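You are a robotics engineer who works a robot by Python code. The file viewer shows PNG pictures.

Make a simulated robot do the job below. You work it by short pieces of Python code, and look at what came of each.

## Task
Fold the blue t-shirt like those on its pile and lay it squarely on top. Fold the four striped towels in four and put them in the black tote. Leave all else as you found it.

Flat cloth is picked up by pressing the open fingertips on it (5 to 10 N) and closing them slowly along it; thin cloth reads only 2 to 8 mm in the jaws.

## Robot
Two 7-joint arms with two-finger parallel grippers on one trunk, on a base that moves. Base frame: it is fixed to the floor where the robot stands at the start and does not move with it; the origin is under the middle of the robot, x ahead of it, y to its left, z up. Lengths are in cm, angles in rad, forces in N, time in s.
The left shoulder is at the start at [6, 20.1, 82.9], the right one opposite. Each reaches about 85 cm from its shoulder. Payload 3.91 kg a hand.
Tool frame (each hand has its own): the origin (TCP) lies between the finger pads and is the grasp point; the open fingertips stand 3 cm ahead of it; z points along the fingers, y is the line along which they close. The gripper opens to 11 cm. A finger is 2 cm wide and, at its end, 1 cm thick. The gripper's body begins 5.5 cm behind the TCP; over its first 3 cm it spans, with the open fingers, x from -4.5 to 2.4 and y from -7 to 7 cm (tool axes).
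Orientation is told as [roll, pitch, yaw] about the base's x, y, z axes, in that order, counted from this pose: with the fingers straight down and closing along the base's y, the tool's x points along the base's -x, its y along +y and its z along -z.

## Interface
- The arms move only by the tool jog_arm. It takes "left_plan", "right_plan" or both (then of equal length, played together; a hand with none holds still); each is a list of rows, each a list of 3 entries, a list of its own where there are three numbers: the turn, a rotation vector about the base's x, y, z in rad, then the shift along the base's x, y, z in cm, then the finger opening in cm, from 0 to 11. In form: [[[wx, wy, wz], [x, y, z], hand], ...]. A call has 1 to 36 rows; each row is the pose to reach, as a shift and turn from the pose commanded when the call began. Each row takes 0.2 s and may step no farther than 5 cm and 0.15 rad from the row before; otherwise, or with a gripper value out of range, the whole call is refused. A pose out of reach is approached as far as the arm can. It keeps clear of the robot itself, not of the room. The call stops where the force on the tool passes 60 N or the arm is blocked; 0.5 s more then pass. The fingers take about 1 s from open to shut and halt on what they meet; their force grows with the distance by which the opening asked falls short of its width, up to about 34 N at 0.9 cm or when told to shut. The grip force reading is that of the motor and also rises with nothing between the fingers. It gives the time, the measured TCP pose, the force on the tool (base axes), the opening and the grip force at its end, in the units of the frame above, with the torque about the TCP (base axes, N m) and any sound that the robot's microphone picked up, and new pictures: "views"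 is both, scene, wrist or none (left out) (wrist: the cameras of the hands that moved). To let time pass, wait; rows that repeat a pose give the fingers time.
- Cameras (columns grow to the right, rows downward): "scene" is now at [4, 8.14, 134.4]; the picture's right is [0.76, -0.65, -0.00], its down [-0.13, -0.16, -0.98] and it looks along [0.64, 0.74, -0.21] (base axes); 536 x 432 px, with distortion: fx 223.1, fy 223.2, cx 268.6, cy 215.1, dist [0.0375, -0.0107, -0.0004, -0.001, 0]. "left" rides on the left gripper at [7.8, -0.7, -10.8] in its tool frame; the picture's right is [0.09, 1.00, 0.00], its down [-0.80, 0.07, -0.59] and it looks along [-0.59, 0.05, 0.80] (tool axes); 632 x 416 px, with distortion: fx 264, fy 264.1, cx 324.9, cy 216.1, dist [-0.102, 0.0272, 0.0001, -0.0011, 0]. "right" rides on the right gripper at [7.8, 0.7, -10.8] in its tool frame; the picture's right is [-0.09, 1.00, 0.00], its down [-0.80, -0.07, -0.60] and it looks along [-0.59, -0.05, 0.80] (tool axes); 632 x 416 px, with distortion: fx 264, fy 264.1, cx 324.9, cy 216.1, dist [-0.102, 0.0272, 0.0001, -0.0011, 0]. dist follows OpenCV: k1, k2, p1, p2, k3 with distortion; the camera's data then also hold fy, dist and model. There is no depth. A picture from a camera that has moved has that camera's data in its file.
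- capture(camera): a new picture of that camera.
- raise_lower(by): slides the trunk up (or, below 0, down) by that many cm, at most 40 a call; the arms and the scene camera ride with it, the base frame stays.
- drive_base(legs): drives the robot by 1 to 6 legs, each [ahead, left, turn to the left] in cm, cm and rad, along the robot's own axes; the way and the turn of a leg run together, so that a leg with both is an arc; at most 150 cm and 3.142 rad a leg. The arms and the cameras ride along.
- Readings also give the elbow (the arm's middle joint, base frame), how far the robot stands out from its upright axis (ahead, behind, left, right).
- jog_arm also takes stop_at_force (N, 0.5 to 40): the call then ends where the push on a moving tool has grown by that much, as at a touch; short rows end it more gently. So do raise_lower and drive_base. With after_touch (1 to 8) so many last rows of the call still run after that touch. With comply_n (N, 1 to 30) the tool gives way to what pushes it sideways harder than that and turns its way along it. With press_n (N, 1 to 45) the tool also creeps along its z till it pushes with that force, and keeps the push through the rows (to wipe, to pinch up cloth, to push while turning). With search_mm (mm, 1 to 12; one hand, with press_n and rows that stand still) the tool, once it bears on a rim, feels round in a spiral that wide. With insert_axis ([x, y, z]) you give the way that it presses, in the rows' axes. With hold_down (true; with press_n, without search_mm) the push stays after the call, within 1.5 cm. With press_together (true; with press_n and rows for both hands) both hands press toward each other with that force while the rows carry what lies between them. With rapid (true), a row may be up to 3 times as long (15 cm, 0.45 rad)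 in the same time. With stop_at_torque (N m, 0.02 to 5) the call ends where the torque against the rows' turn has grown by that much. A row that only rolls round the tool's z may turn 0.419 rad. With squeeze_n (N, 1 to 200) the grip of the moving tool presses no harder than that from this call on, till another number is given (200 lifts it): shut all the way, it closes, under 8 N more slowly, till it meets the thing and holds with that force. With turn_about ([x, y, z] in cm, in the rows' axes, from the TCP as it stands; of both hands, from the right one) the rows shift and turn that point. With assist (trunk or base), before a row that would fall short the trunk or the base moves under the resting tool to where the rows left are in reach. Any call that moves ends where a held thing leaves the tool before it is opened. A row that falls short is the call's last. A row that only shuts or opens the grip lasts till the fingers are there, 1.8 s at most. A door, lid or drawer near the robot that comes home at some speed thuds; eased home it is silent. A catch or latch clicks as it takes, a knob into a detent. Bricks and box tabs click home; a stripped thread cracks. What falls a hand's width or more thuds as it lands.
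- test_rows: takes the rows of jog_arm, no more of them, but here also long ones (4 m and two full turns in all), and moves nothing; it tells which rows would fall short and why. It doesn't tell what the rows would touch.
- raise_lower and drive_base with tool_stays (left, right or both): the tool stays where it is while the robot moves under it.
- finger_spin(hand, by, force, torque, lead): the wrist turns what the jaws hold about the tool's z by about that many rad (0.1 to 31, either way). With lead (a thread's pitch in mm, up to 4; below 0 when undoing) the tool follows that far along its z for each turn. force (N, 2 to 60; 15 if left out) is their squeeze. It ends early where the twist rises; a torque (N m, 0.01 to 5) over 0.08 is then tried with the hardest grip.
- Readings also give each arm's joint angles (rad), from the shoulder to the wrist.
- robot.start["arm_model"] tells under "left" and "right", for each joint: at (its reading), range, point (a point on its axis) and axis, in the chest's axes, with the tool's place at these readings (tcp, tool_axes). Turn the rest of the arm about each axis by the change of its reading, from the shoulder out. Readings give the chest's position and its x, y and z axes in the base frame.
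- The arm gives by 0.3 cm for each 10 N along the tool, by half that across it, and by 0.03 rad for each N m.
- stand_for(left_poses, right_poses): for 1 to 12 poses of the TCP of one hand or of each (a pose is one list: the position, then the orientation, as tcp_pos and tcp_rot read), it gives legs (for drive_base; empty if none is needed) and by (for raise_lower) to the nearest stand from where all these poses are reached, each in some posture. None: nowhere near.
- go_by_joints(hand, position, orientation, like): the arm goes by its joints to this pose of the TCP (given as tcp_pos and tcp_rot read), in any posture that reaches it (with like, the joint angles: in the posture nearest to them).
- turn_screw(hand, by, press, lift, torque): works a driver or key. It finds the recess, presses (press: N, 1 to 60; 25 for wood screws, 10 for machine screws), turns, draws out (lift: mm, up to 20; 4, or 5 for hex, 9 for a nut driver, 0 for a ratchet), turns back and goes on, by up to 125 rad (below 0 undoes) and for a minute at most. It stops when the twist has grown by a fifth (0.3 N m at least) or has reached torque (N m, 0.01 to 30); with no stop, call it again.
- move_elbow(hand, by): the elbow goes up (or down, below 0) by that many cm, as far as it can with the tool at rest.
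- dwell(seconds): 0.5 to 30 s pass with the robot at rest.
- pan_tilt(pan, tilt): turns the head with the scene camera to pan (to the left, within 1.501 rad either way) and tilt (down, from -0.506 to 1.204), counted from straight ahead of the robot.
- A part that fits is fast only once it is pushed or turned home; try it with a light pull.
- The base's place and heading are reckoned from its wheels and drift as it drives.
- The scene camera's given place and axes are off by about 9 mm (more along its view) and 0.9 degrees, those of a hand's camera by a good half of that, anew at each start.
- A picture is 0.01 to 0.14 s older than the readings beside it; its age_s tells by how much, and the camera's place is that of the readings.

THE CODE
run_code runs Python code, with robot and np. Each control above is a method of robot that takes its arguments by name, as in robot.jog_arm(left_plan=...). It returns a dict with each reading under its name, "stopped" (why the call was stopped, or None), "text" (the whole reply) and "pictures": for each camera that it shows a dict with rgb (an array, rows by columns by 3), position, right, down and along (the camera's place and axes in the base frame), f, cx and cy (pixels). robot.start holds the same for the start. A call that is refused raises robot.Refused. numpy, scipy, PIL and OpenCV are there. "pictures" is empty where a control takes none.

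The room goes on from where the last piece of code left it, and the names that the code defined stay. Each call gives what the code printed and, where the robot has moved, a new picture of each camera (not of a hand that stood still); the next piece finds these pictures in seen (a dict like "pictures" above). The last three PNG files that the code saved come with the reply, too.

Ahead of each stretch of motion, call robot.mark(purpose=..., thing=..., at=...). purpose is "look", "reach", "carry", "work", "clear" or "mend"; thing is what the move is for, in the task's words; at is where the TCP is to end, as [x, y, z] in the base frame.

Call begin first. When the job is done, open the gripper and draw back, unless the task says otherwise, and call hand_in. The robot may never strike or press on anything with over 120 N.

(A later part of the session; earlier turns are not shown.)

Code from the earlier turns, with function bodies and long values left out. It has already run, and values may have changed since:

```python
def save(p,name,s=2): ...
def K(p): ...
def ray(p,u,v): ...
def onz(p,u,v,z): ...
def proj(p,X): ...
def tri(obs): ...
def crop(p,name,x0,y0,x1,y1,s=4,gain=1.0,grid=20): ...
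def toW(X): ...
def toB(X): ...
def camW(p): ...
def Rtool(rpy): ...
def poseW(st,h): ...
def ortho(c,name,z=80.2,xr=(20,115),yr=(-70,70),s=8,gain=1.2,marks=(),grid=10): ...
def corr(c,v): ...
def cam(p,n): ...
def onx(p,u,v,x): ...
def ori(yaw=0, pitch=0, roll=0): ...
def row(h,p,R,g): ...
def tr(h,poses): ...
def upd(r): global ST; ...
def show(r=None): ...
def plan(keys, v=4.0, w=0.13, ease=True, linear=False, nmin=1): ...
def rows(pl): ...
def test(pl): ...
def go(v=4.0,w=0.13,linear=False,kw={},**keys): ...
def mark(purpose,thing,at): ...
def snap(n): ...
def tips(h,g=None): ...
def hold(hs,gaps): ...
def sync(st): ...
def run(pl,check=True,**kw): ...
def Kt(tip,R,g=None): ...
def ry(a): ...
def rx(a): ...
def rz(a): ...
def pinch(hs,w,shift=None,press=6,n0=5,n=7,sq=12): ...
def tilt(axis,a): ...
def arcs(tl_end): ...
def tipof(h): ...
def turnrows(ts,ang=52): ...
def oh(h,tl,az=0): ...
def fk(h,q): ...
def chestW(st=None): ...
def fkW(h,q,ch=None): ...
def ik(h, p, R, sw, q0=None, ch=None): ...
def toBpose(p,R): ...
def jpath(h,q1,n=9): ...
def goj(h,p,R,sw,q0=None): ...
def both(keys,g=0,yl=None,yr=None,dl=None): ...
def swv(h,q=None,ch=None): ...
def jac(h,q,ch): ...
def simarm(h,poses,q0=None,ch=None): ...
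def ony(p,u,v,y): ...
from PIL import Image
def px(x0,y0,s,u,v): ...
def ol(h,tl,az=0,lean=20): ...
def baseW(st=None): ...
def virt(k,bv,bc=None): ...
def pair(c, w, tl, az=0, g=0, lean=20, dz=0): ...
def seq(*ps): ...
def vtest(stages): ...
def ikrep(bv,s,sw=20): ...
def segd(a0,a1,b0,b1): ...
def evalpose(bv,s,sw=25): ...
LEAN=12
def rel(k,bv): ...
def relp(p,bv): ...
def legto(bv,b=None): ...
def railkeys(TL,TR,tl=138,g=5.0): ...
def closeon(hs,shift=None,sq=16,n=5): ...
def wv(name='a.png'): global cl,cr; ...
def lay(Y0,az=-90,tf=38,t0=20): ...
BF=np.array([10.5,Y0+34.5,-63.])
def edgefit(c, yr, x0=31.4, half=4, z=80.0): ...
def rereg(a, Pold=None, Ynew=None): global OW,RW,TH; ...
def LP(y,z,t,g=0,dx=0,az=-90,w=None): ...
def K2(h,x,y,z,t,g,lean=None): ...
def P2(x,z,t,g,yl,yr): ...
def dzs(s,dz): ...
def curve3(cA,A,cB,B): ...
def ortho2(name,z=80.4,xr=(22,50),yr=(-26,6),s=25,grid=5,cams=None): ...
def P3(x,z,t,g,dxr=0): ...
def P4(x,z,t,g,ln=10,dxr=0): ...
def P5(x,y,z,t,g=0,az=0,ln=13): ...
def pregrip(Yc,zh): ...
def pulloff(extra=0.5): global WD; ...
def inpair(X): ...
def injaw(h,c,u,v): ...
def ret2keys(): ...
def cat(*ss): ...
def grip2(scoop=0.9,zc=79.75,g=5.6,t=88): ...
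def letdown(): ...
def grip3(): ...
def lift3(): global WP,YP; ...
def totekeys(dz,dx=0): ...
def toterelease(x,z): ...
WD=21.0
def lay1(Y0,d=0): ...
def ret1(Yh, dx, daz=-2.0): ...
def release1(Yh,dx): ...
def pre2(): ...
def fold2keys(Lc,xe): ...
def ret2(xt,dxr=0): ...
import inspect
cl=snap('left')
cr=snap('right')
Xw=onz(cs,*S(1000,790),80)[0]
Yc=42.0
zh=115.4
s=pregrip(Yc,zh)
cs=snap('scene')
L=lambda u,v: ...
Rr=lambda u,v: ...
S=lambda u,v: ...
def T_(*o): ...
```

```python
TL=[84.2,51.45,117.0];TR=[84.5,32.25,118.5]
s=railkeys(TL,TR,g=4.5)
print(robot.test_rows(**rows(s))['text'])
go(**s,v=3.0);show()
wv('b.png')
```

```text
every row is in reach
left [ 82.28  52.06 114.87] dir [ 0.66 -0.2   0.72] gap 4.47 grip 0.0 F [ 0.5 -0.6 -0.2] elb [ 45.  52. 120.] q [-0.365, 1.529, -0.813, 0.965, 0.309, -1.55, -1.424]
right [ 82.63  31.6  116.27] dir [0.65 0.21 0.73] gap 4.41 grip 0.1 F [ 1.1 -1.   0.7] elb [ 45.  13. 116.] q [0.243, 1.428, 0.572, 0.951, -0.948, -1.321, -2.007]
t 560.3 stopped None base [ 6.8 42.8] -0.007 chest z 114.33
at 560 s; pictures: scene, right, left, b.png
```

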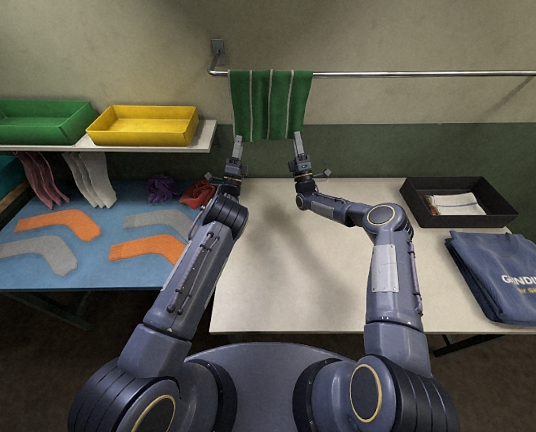

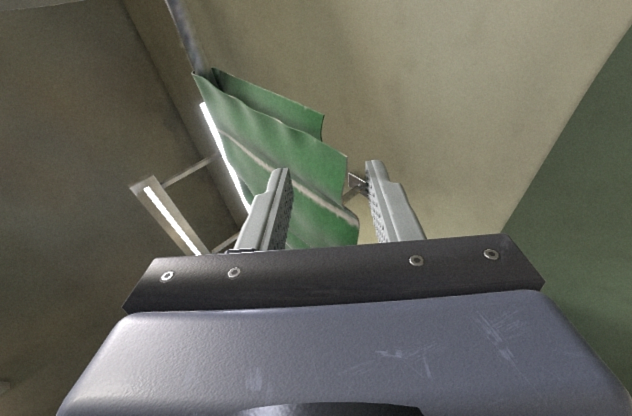

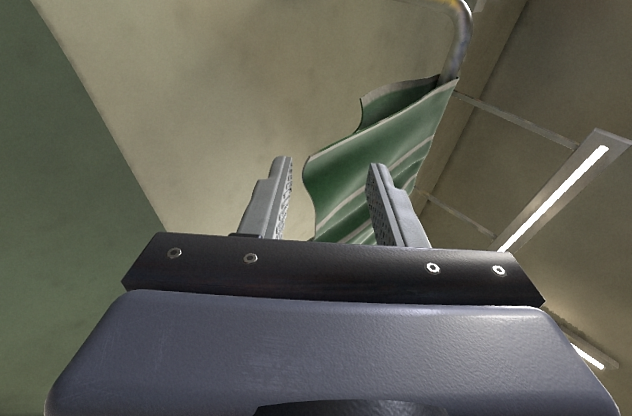

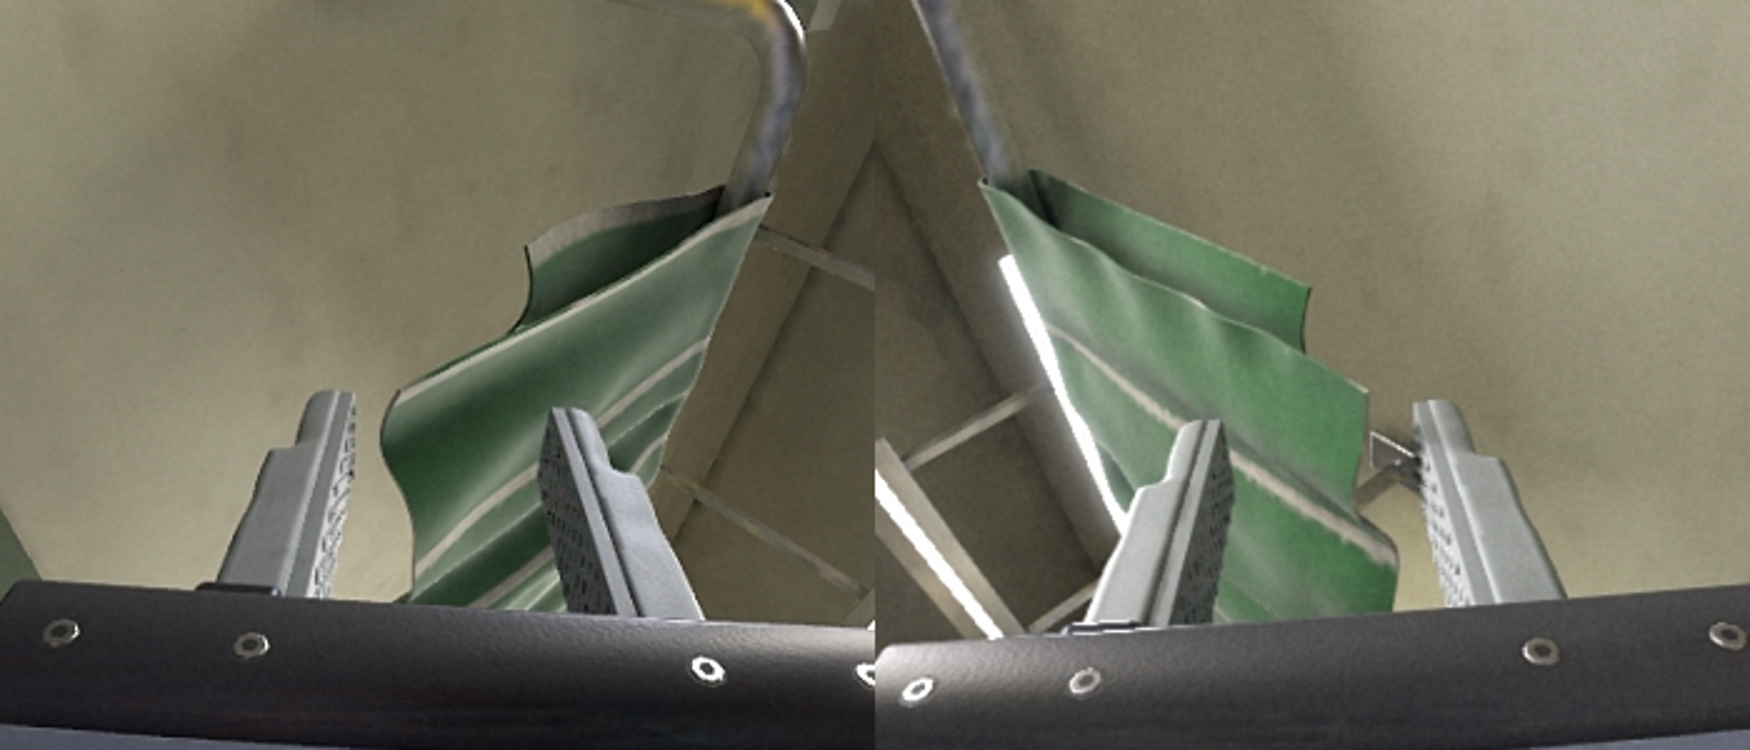

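```python
run(hold(['left','right'],[0]),check=False,squeeze_n=16);show()
wv('b.png')
```

```text
left [ 82.27  52.06 114.82] dir [ 0.66 -0.2   0.72] gap 0.2 grip 17.1 F [ 0.6 -0.8  0. ] elb [ 45.  52. 120.] q [-0.363, 1.529, -0.812, 0.965, 0.309, -1.552, -1.424]
right [ 82.62  31.6  116.29] dir [0.65 0.21 0.73] gap 0.2 grip 17.2 F [ 1.1 -0.8  0.6] elb [ 45.  13. 116.] q [0.243, 1.426, 0.572, 0.956, -0.944, -1.321, -2.005]
t 564.0 stopped None base [ 6.8 42.8] -0.007 chest z 114.33
at 564 s; pictures: scene, right, left, b.png
```

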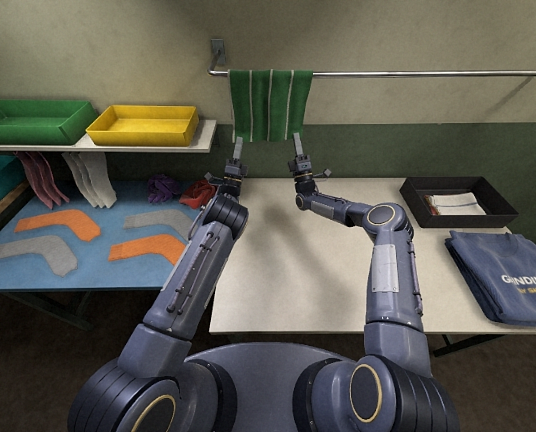

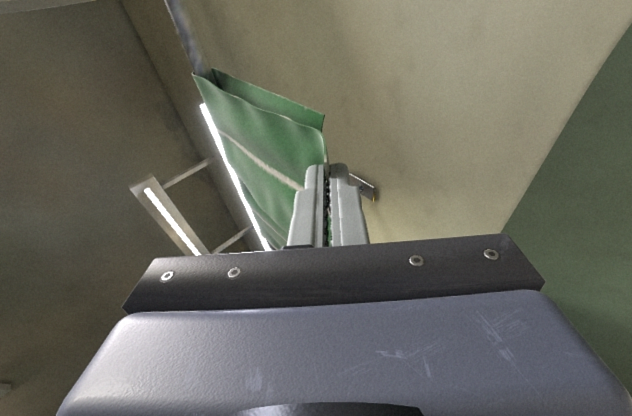

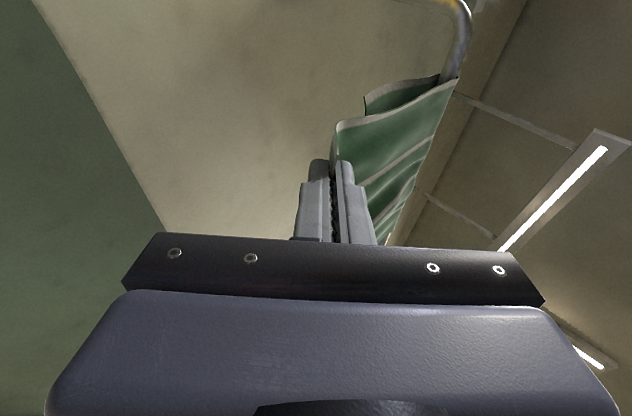

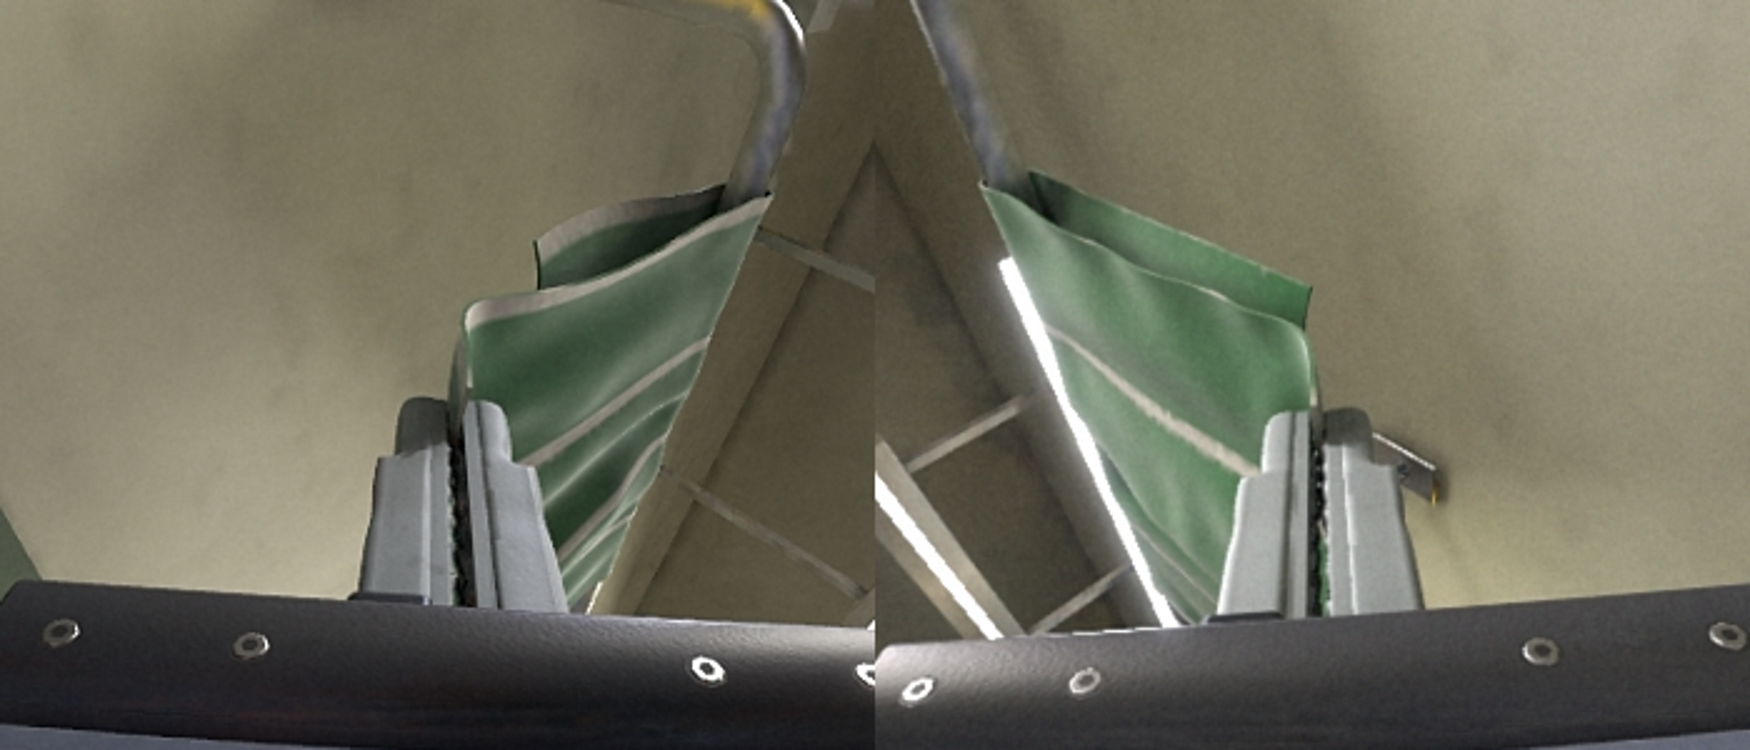

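```python
mark('carry','green striped towel',[48,42,127])
pulloff(1.0);show();print(WD)
wv('b.png')
```

```text
left [ 46.98  52.68 129.81] dir [ 0.34 -0.2  -0.92] gap 0.2 grip 16.8 F [ 0.4 -0.4 -0.3] elb [  9.  62. 148.] q [-1.869, 0.391, -1.681, 1.655, 0.194, 1.218, -1.456]
right [ 46.96  31.12 129.81] dir [ 0.33  0.21 -0.92] gap 0.2 grip 17.2 F [0.4 0.2 0. ] elb [  9.  26. 148.] q [-1.841, 0.456, -1.778, 1.656, 0.302, 1.25, -1.606]
t 570.3 stopped None base [ 6.8 42.8] -0.007 chest z 114.38
20.29545654873154
at 571 s; pictures: scene, right, left, b.png
```

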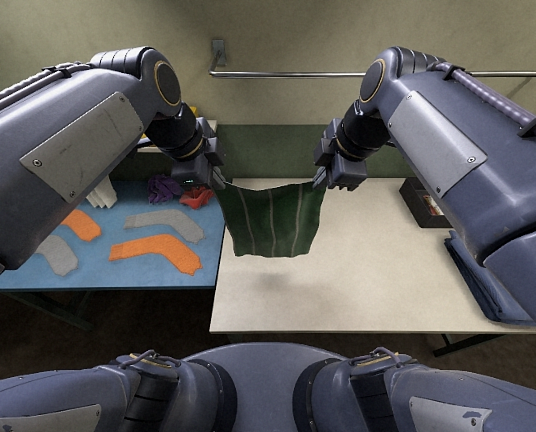

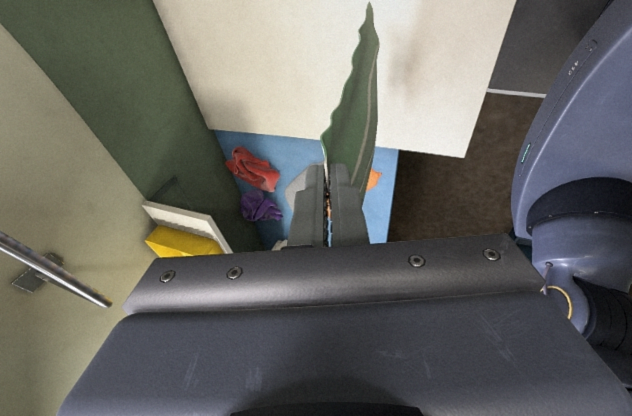

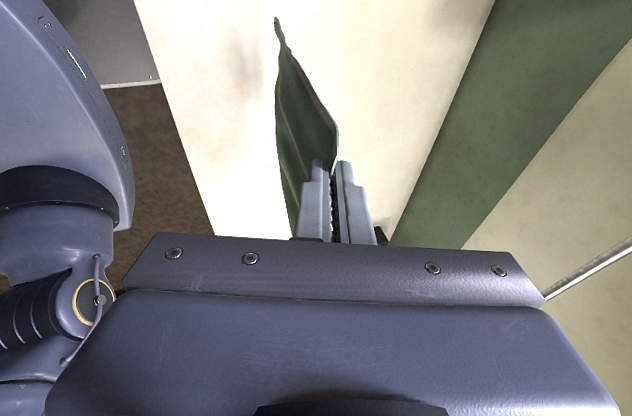

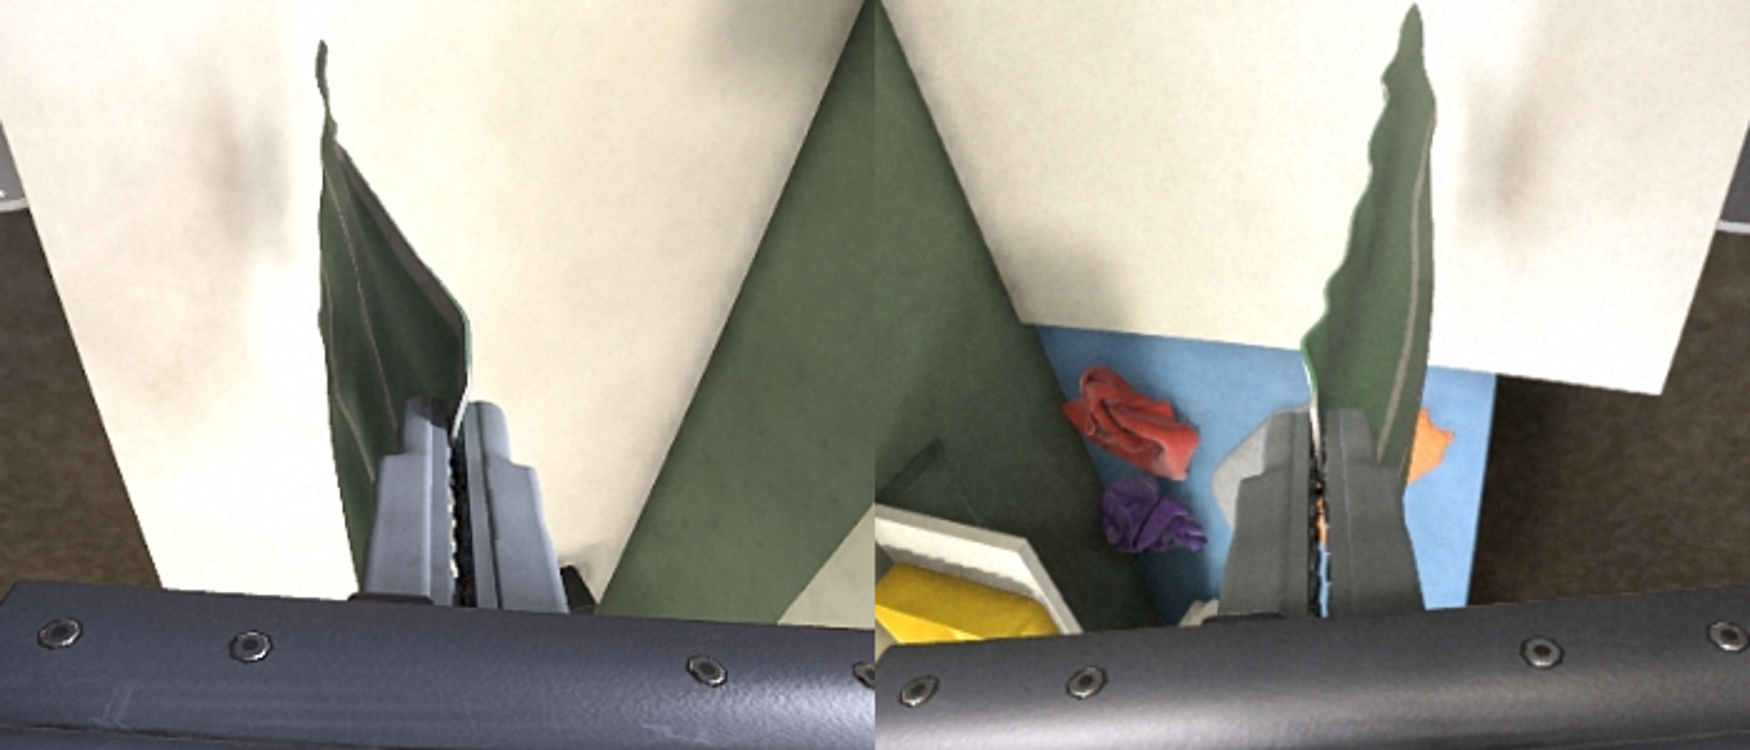

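```python
mid=[6.0,34.5,-3.0]
legs=[legto(mid),legto(BF,np.array(mid))];print(legs)
r=robot.drive_base(legs=legs);upd(r);show();print(r['stopped'])
cs=snap('scene');cl=snap('left');cr=snap('right')
print(edgefit(cs,(-9,19)),edgefit(cl,(-25,25)),edgefit(cr,(-28,10)))
Image.fromarray(cs['rgb'][100:330,130:400]).resize((1350,1150),Image.BICUBIC).save('s.png')
```

```text
[[-0.5612024727195848, -8.286781307684961, -0.04556740529457891], [5.092831270066615, 0.8100434568659487, -1.0471975511965976]]
left [ 37.69   1.96 129.82] dir [-0.02 -0.39 -0.92] gap 0.2 grip 17.6 F [-0.  -0.5 -0.2] elb [ 29.  40. 148.] q [-1.873, 0.391, -1.682, 1.655, 0.195, 1.218, -1.454]
right [ 18.67  -8.06 129.81] dir [ 0.34 -0.2  -0.92] gap 0.2 grip 17.4 F [ 0.4 -0.2 -0.1] elb [ -4.  23. 148.] q [-1.841, 0.456, -1.778, 1.656, 0.302, 1.25, -1.607]
t 577.6 stopped None base [10.1 33. ] -1.092 chest z 114.38
None
(array([-1.51000e-02,  3.16605e+01]), 25, 0.05) (array([-1.61000e-02,  3.18511e+01]), 23, 0.03) (array([-1.5100e-02,  3.1778e+01]), 27, 0.02)
at 578 s; pictures: scene, right, left, s.png
```

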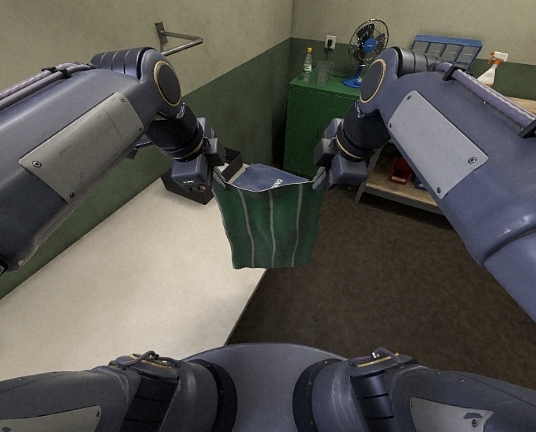

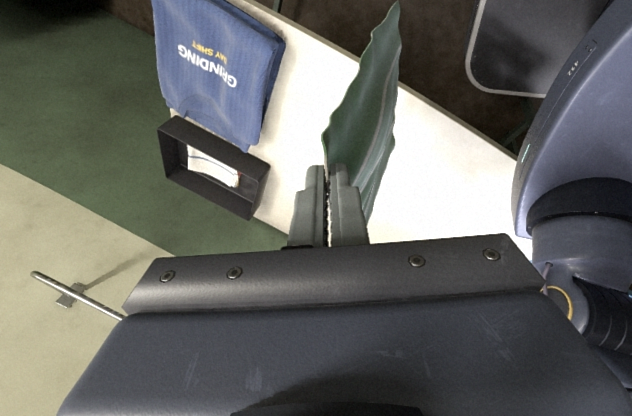

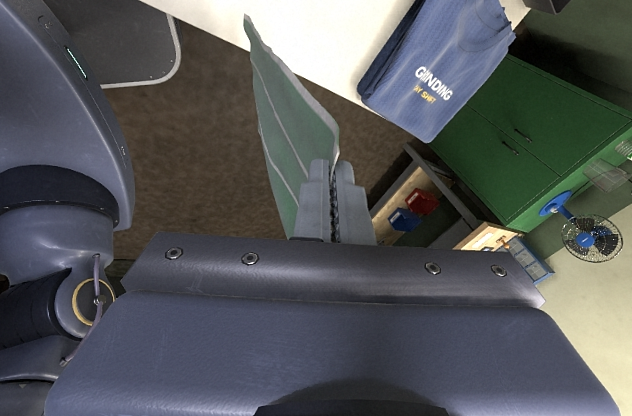

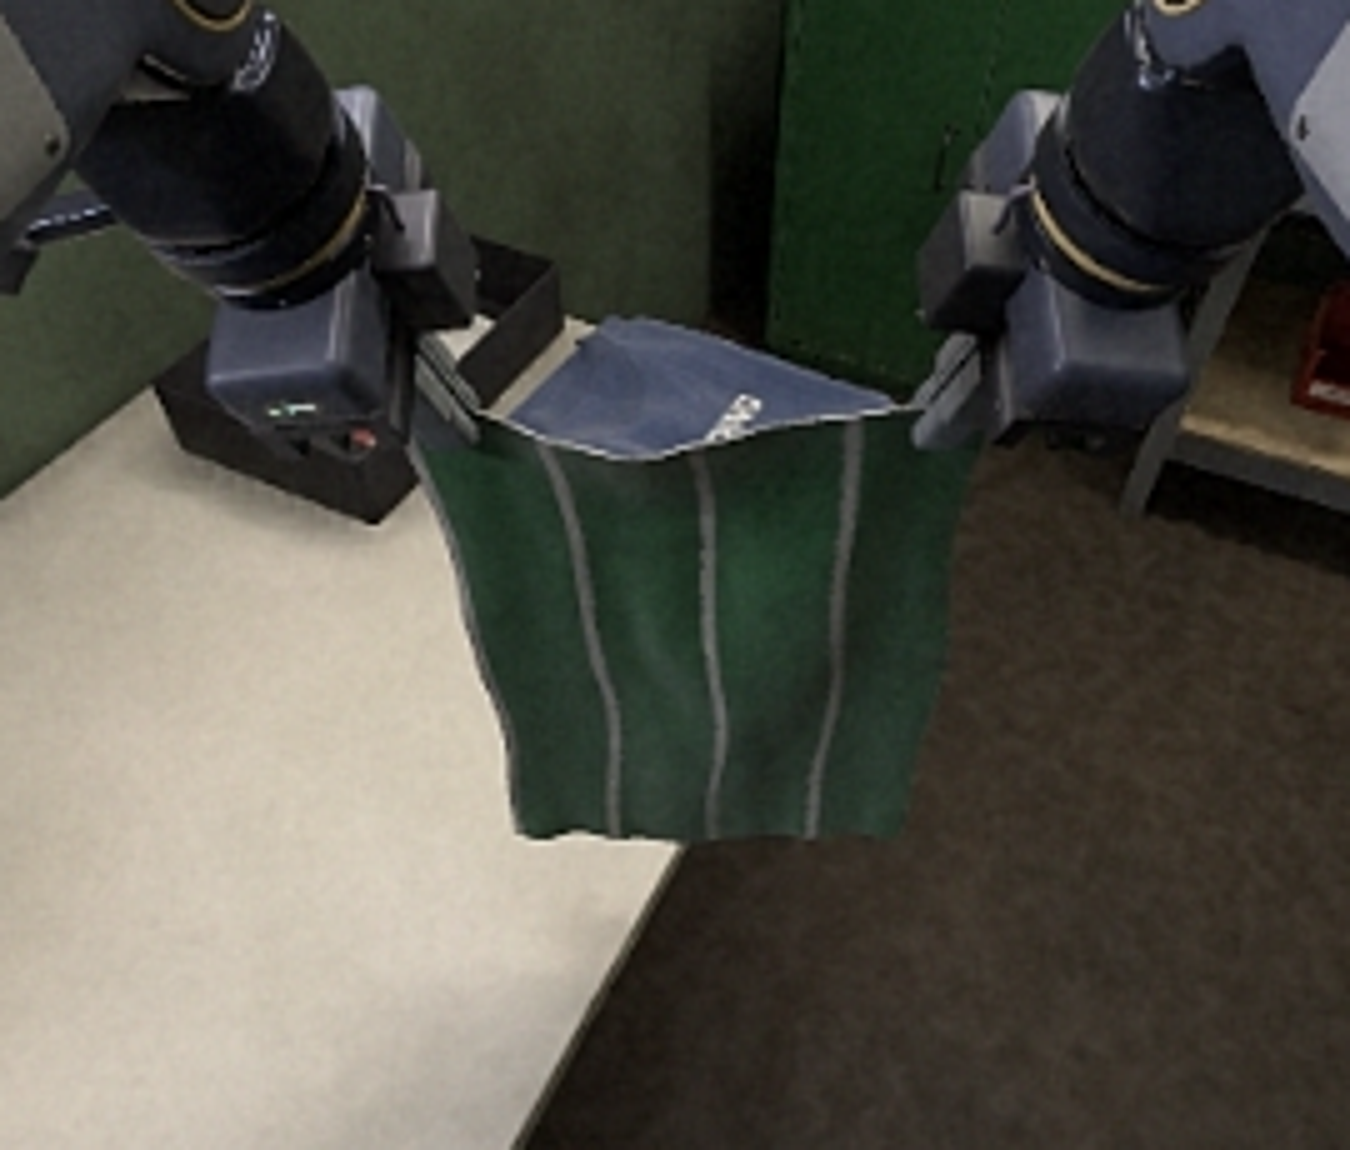

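```python
P1=onz(cs,*px(130,100,5,375,526),80);print(P1)
rereg([-0.0153,31.78],P1,-24.4)
cs=snap('scene');cl=snap('left');cr=snap('right')
crop_=lambda c,x0,y0,w,h,s: Image.fromarray(c['rgb'][y0:y0+h,x0:x0+w]).resize((w*s,h*s),Image.BICUBIC)
crop_(cs,200,160,140,125,8).save('s.png')
a=crop_(cl,220,0,140,200,5);b=crop_(cr,290,0,140,200,5)
Image.fromarray(np.hstack([np.asarray(a),np.asarray(b)])).save('b.png')
print(tipof('left'),tipof('right'))
```

```text
[ 73.18502278 -23.73763678  80.        ]
base now [ 10.3  33.3 -63.4]
[ 37.25786667   0.66189385 127.0618328 ] [ 19.17559923  -8.50416577 127.05085321]
at 579 s; pictures: s.png, b.png
```

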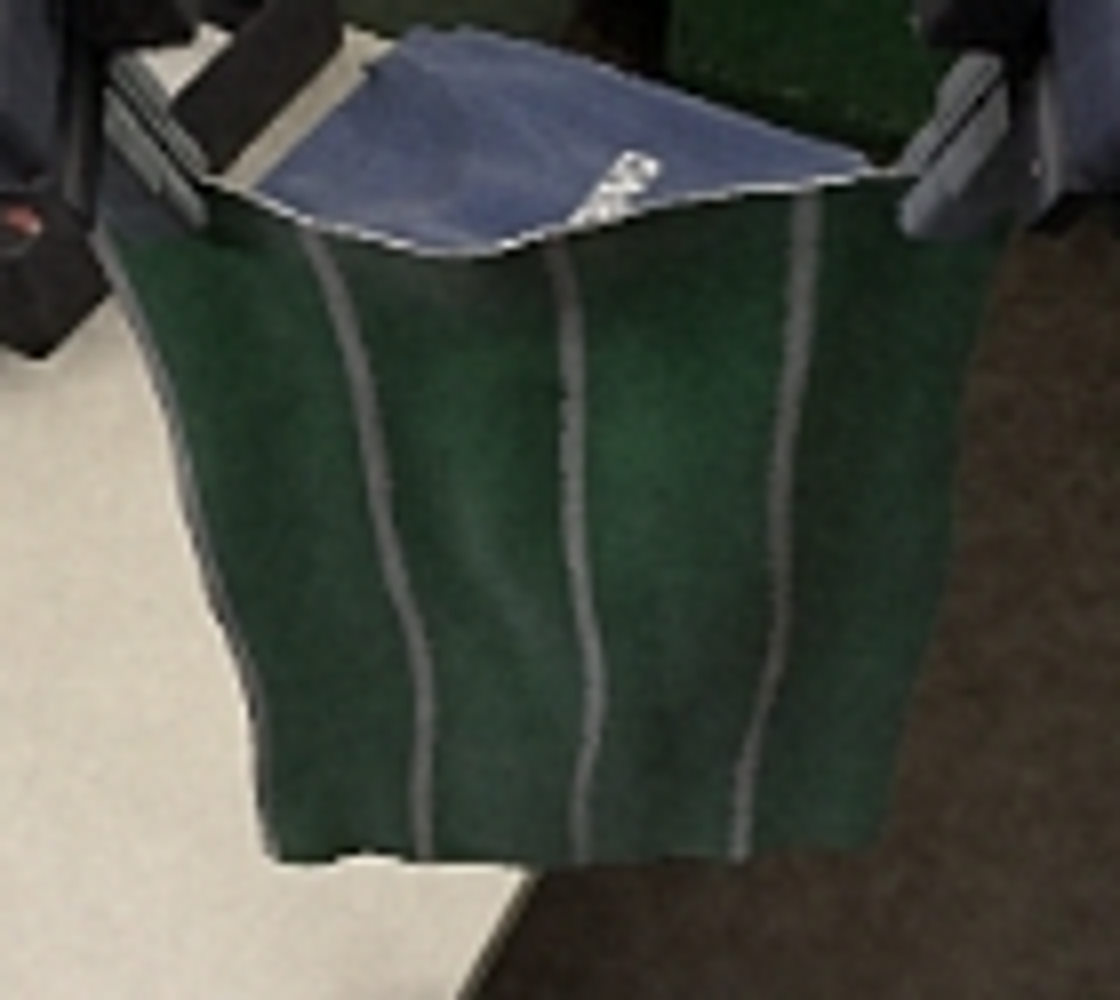

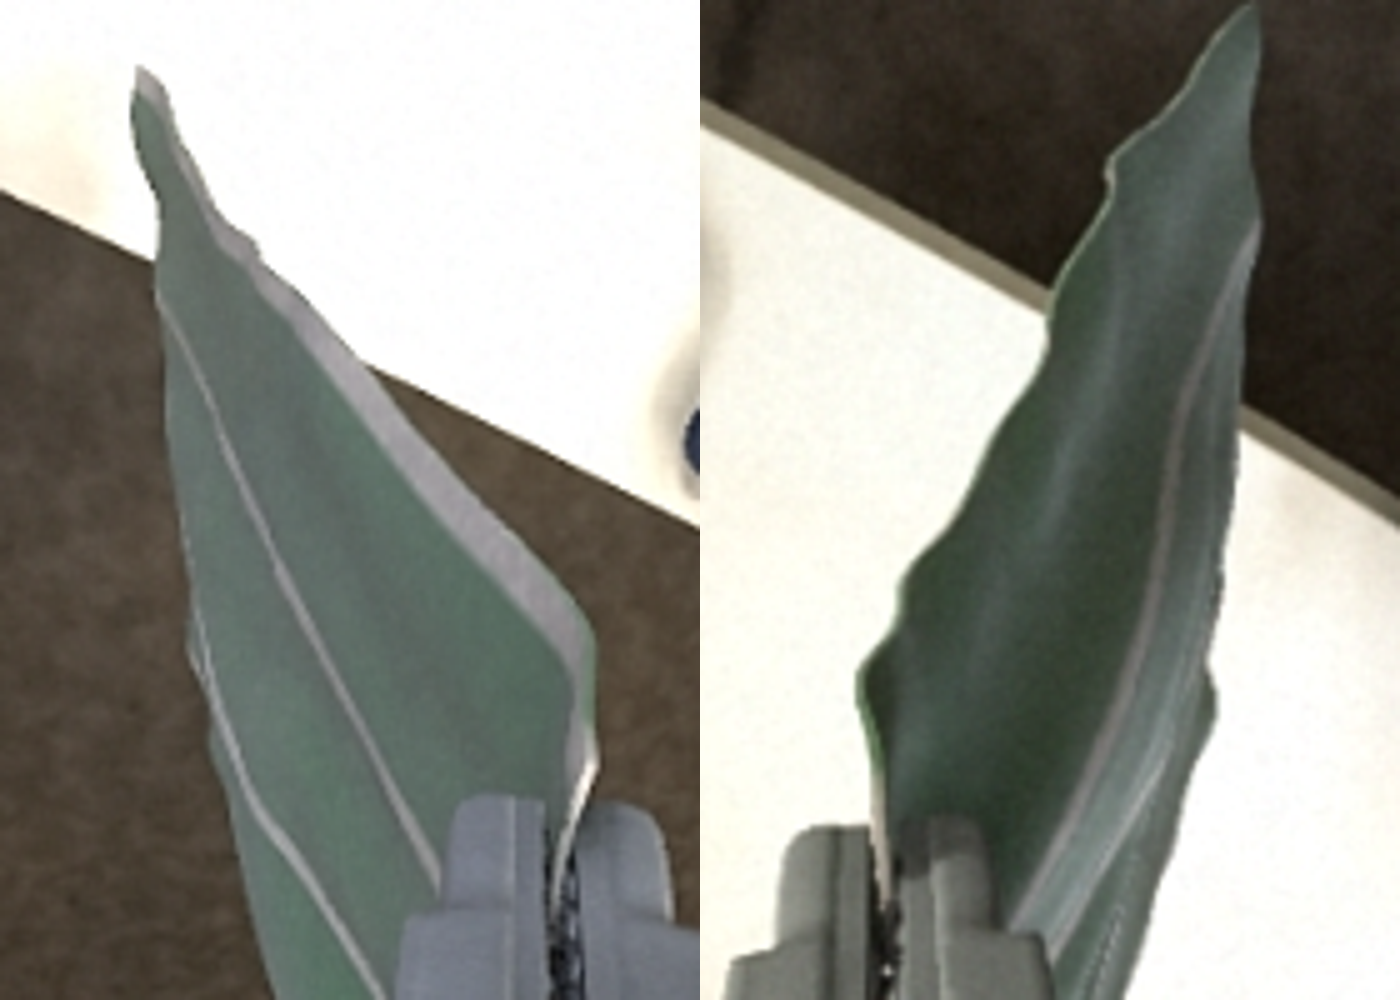

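```python
S=lambda u,v:(cs,*px(200,160,8,u,v));L=lambda u,v:(cl,*px(220,0,5,u,v));Rr=lambda u,v:(cr,*px(290,0,5,u-700,v))
A,e=tri([S(268,862),L(138,66)]);print('L',inpair(A),e)
B,e=tri([S(878,848),Rr(1254,3)]);print('R',inpair(B),e)
C,e=tri([S(424,858),L(158,292)]);print('s1',inpair(C),e)
D,e=tri([S(738,860),Rr(1258,225)]);print('s3',inpair(D),e)
zz=(C[2]+D[2])/2
print('mid',inpair(onz(*S(580,864),zz)))
for u,v in[(308,228),(555,240),(810,188),(450,255)]: print('top',inpair(onz(*S(u,v),127.6)))
for k in range(3):
    c=snap('scene');g=c['rgb'][255:275,225:320].astype(float).mean(2)
    print(np.round(g[:,20:30].mean(1)).astype(int))
```

```text
L [ -0.1  11.6 -36.6] [0.034562308496270865, 0.03456230849627456]
R [  0.9 -13.9 -37.1] [0.13995403270291984, 0.1399540327029163]
s1 [ -0.    5.2 -36.5] [0.05982743824030011, 0.059827438240304044]
s3 [  0.2  -7.9 -36.9] [0.10320918138524408, 0.10320918138524536]
mid [ -0.2  -1.4 -36.7]
top [-1.8  6.3  0.5]
top [-2.2  0.   0.5]
top [-0.2 -6.6  0.5]
top [-2.8  2.7  0.5]
[ 54  54  55  56  56  55  54  56  55  55  54  53 138 201 194 192 192 192
 193 191]
[ 55  56  56  55  56  55  54  56  57  56  52  53 138 200 195 193 192 192
 193 191]
[ 56  56  56  55  55  56  55  55  56  56  53  54 138 202 194 192 192 192
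 192 191]
at 579 s; pictures: none, as the robot has not moved
```

```python
XC=43.4;WD=21.0;Y0=-2
mark('work','green striped towel',[XC,-3.4,82.7])
s=lay1(Y0,0.3)
print(robot.test_rows(**rows(s))['text'])
run(plan(s,2.6,0.1));show()
cs=snap('scene');cl=snap('left');cr=snap('right')
ortho2('o.png',z=80.2,xr=(24,60),yr=(-24,6),s=20,cams=(cs,cl,cr))
```

```text
every row is in reach
left [ 54.45 -24.95  99.56] dir [-0.21 -0.36 -0.91] gap 0.2 grip 17.2 F [-0.3 -0.3  0. ] elb [ 41.   7. 127.] q [-0.262, 1.241, -0.759, 0.742, 0.808, 1.115, -2.379]
right [ 32.28 -24.92  99.51] dir [ 0.21 -0.36 -0.91] gap 0.2 grip 17.3 F [0.4 0.2 0.1] elb [ 12.   1. 138.] q [-0.574, 0.953, -0.468, 1.447, -0.122, 0.473, -0.773]
t 586.9 stopped None base [10.3 33.3] -1.107 chest z 114.29
at 587 s; pictures: scene, right, left, o.png
```

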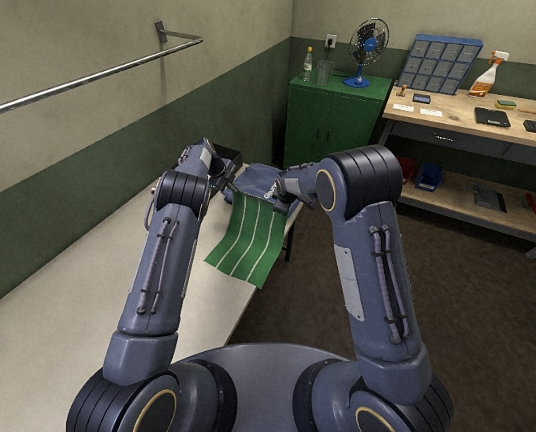

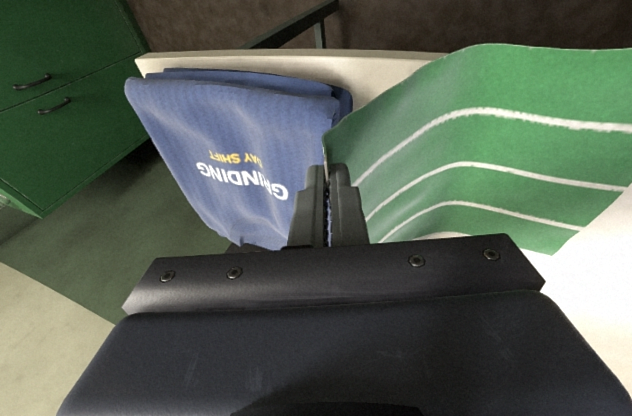

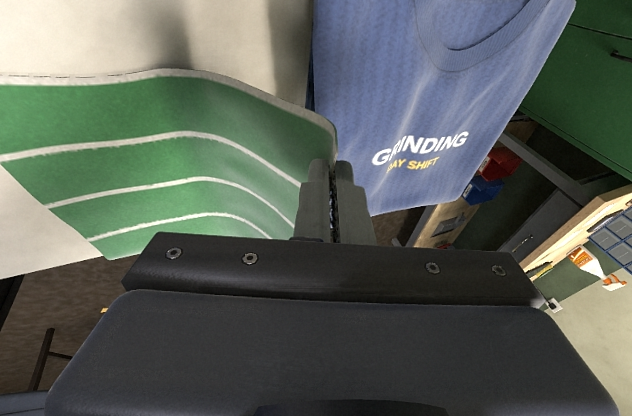

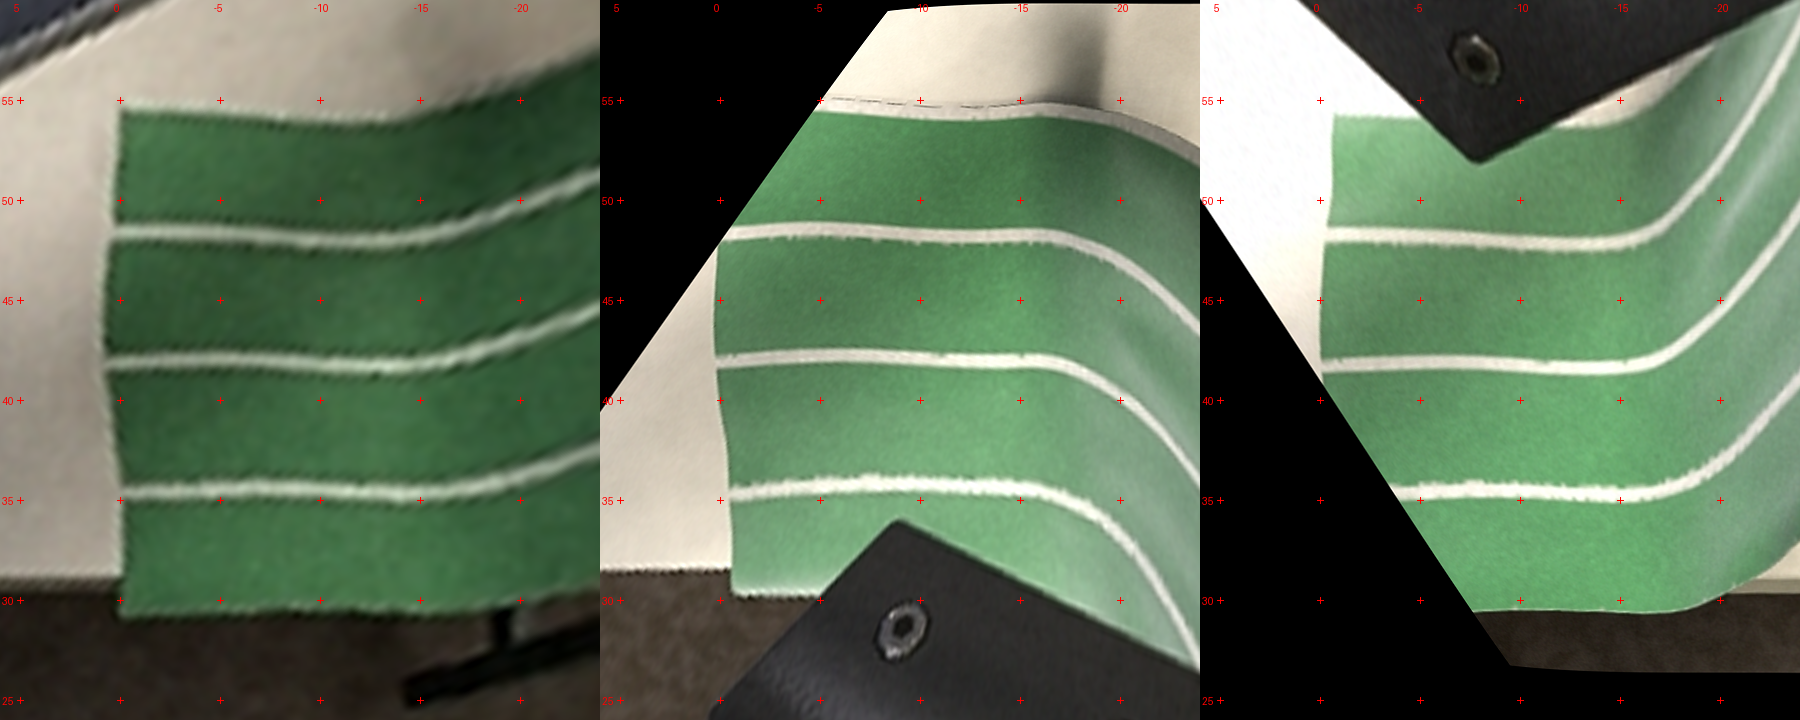

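```python
Yh=-0.55;dx=-1.2
s=ret1(Yh,dx,daz=2.0)
print(robot.test_rows(**rows(s))['text'])
run(plan(s,2.4,0.1));show()
cs=snap('scene');cl=snap('left');cr=snap('right')
ortho2('o.png',z=80.4,xr=(24,60),yr=(-24,6),s=20,cams=(cs,cl,cr))
wv()
```

```text
every row is in reach
left [53.36 -2.25 85.2 ] dir [-0.23 -0.47 -0.85] gap 0.2 grip 16.2 F [-2.4 -0.4  0.2] elb [ 58.  23. 130.] q [0.461, 0.916, 0.143, 1.772, 0.482, 0.215, -3.025]
right [31.08 -1.47 85.27] dir [ 0.2  -0.48 -0.85] gap 0.2 grip 17.1 F [ 2.6 -0.3  0.1] elb [ 25.  23. 131.] q [-1.281, 1.408, -0.648, 2.0, 0.148, -0.136, -0.248]
t 590.4 stopped None base [10.3 33.3] -1.107 chest z 114.36
at 590 s; pictures: scene, right, left, o.png, a.png
```

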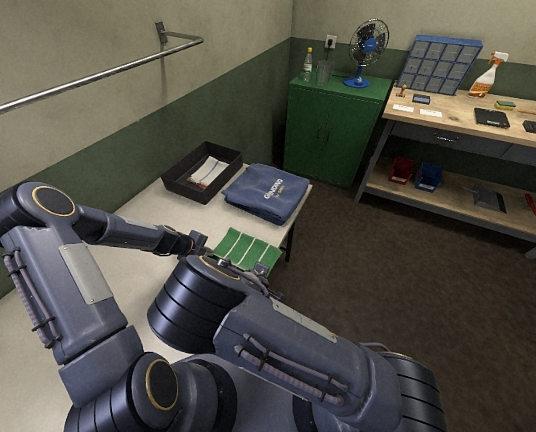

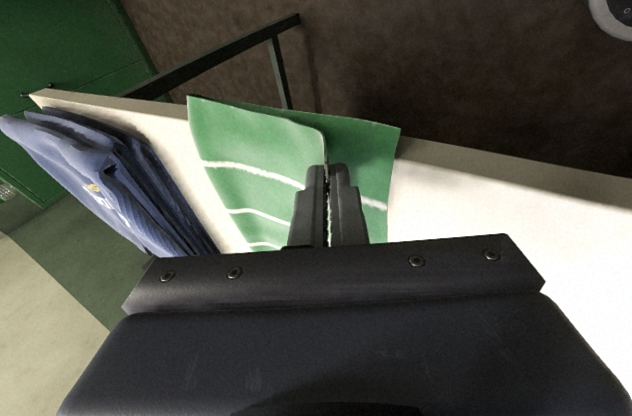

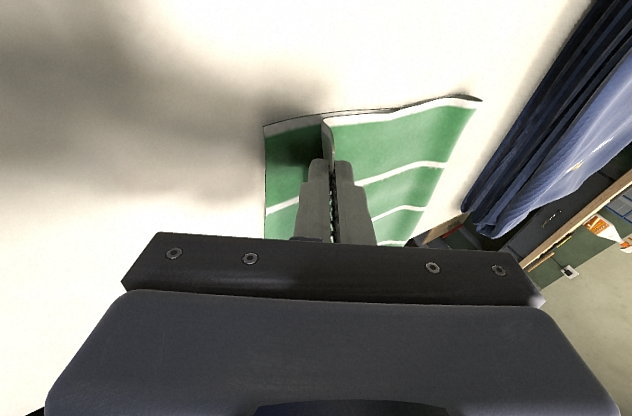

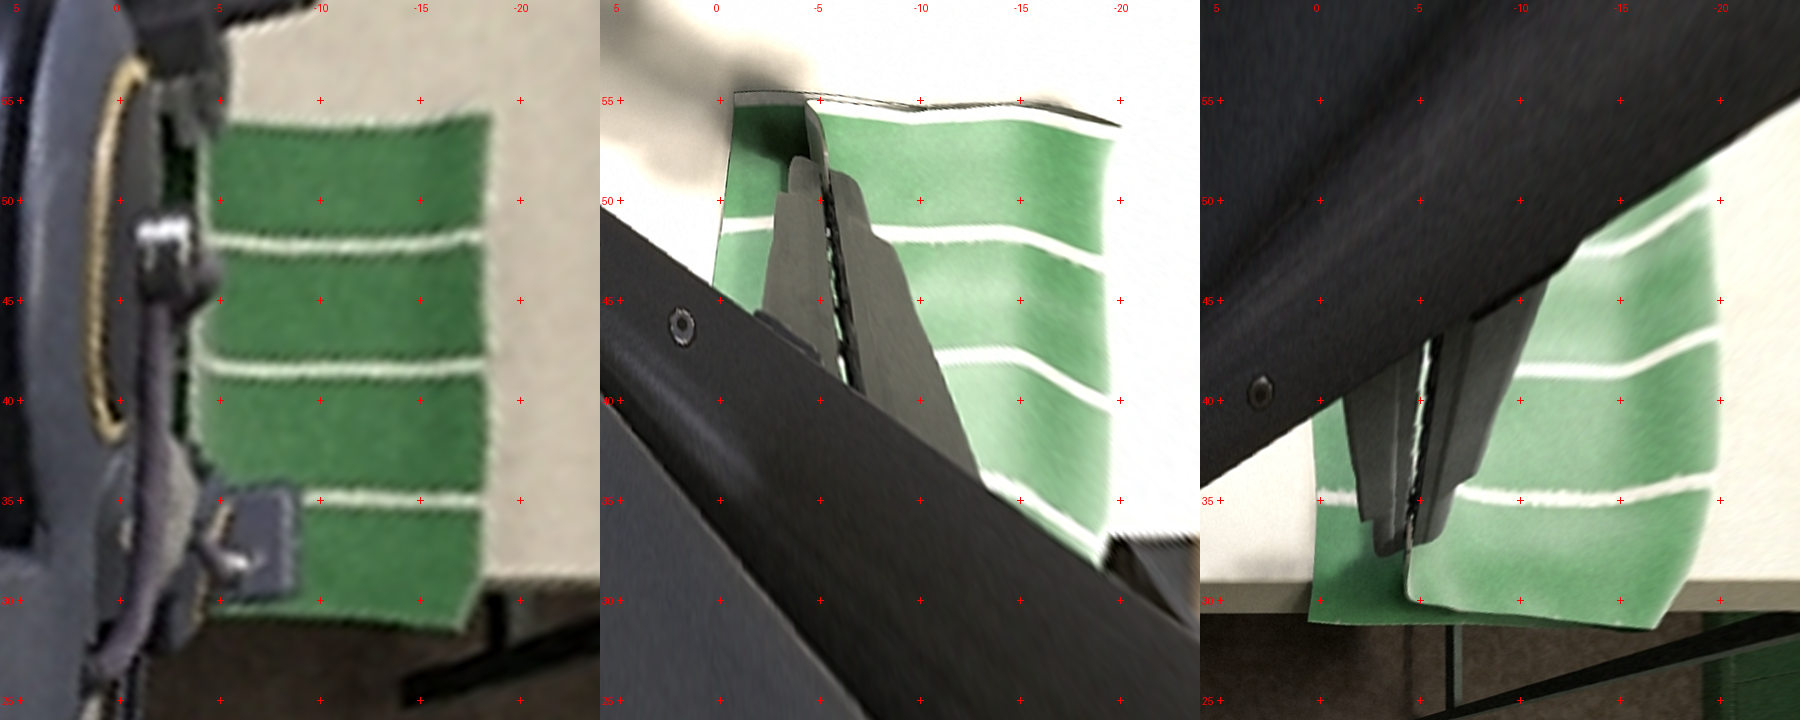

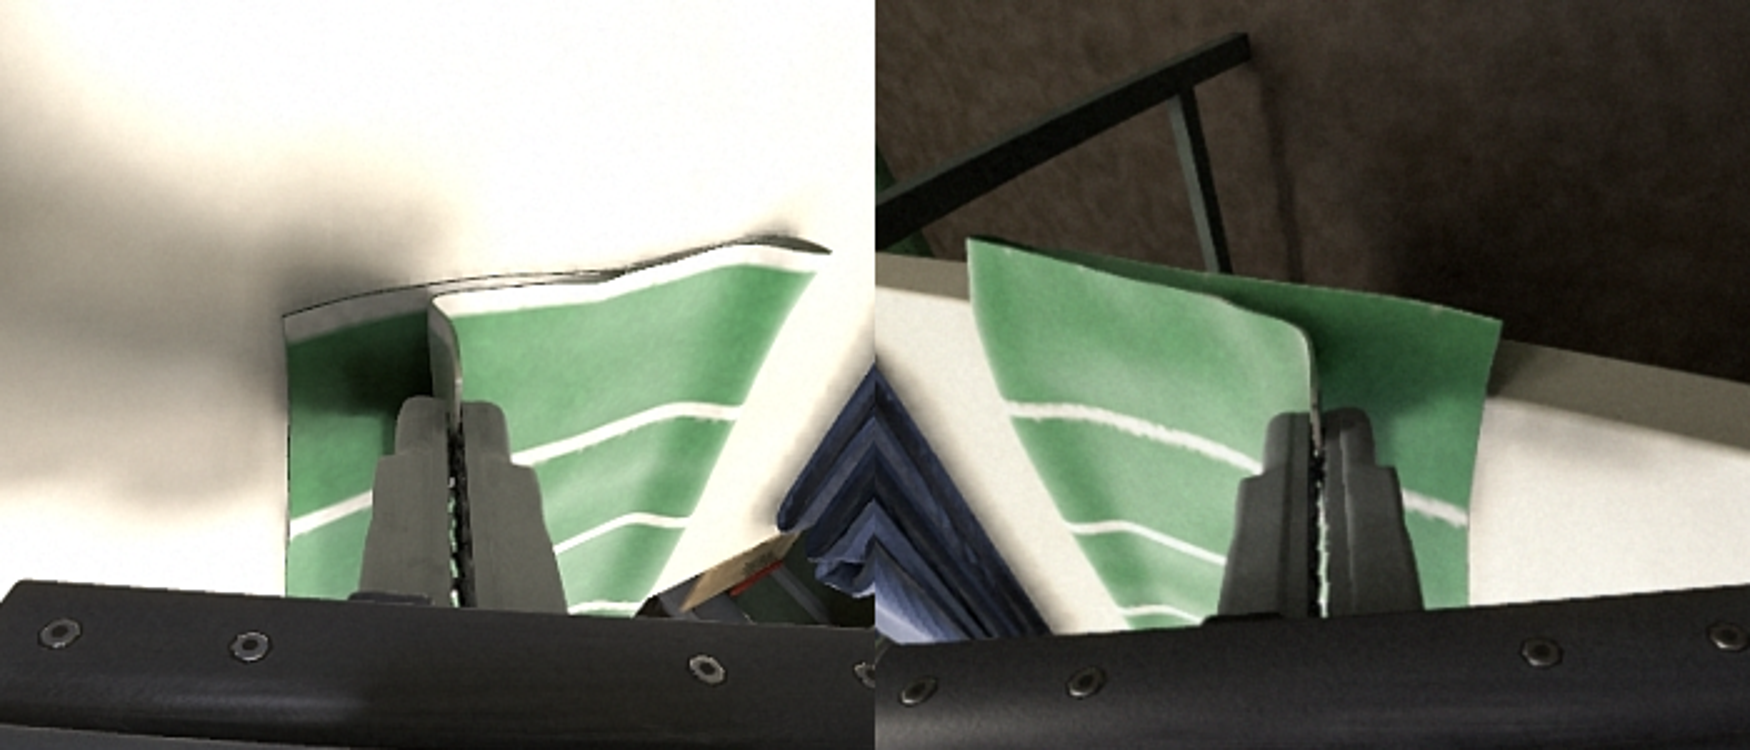

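```python
mark('clear','green striped towel',[XC+dx-1.5,Yh-3,94])
release1(Yh,dx)
cs=snap('scene');cl=snap('left');cr=snap('right')
ortho2('o.png',z=80.4,xr=(24,60),yr=(-24,6),s=20,cams=(cs,cl,cr))
wv()
```

```text
every row is in reach
left [51.81 -2.79 96.83] dir [-0.21 -0.25 -0.95] gap 4.9 grip 0.0 F [ 0.1 -0.3 -0.1] elb [ 48.  22. 140.] q [-0.035, 0.67, -0.234, 1.73, 0.204, 0.625, -2.382]
right [29.57 -2.76 96.87] dir [ 0.2  -0.26 -0.94] gap 4.9 grip 0.2 F [0.1 0.1 0.3] elb [ 13.  13. 143.] q [-1.044, 0.853, -0.546, 2.042, -0.065, 0.229, -0.454]
t 593.9 stopped None base [10.3 33.3] -1.107 chest z 114.46
at 594 s; pictures: scene, right, left, o.png, a.png
```

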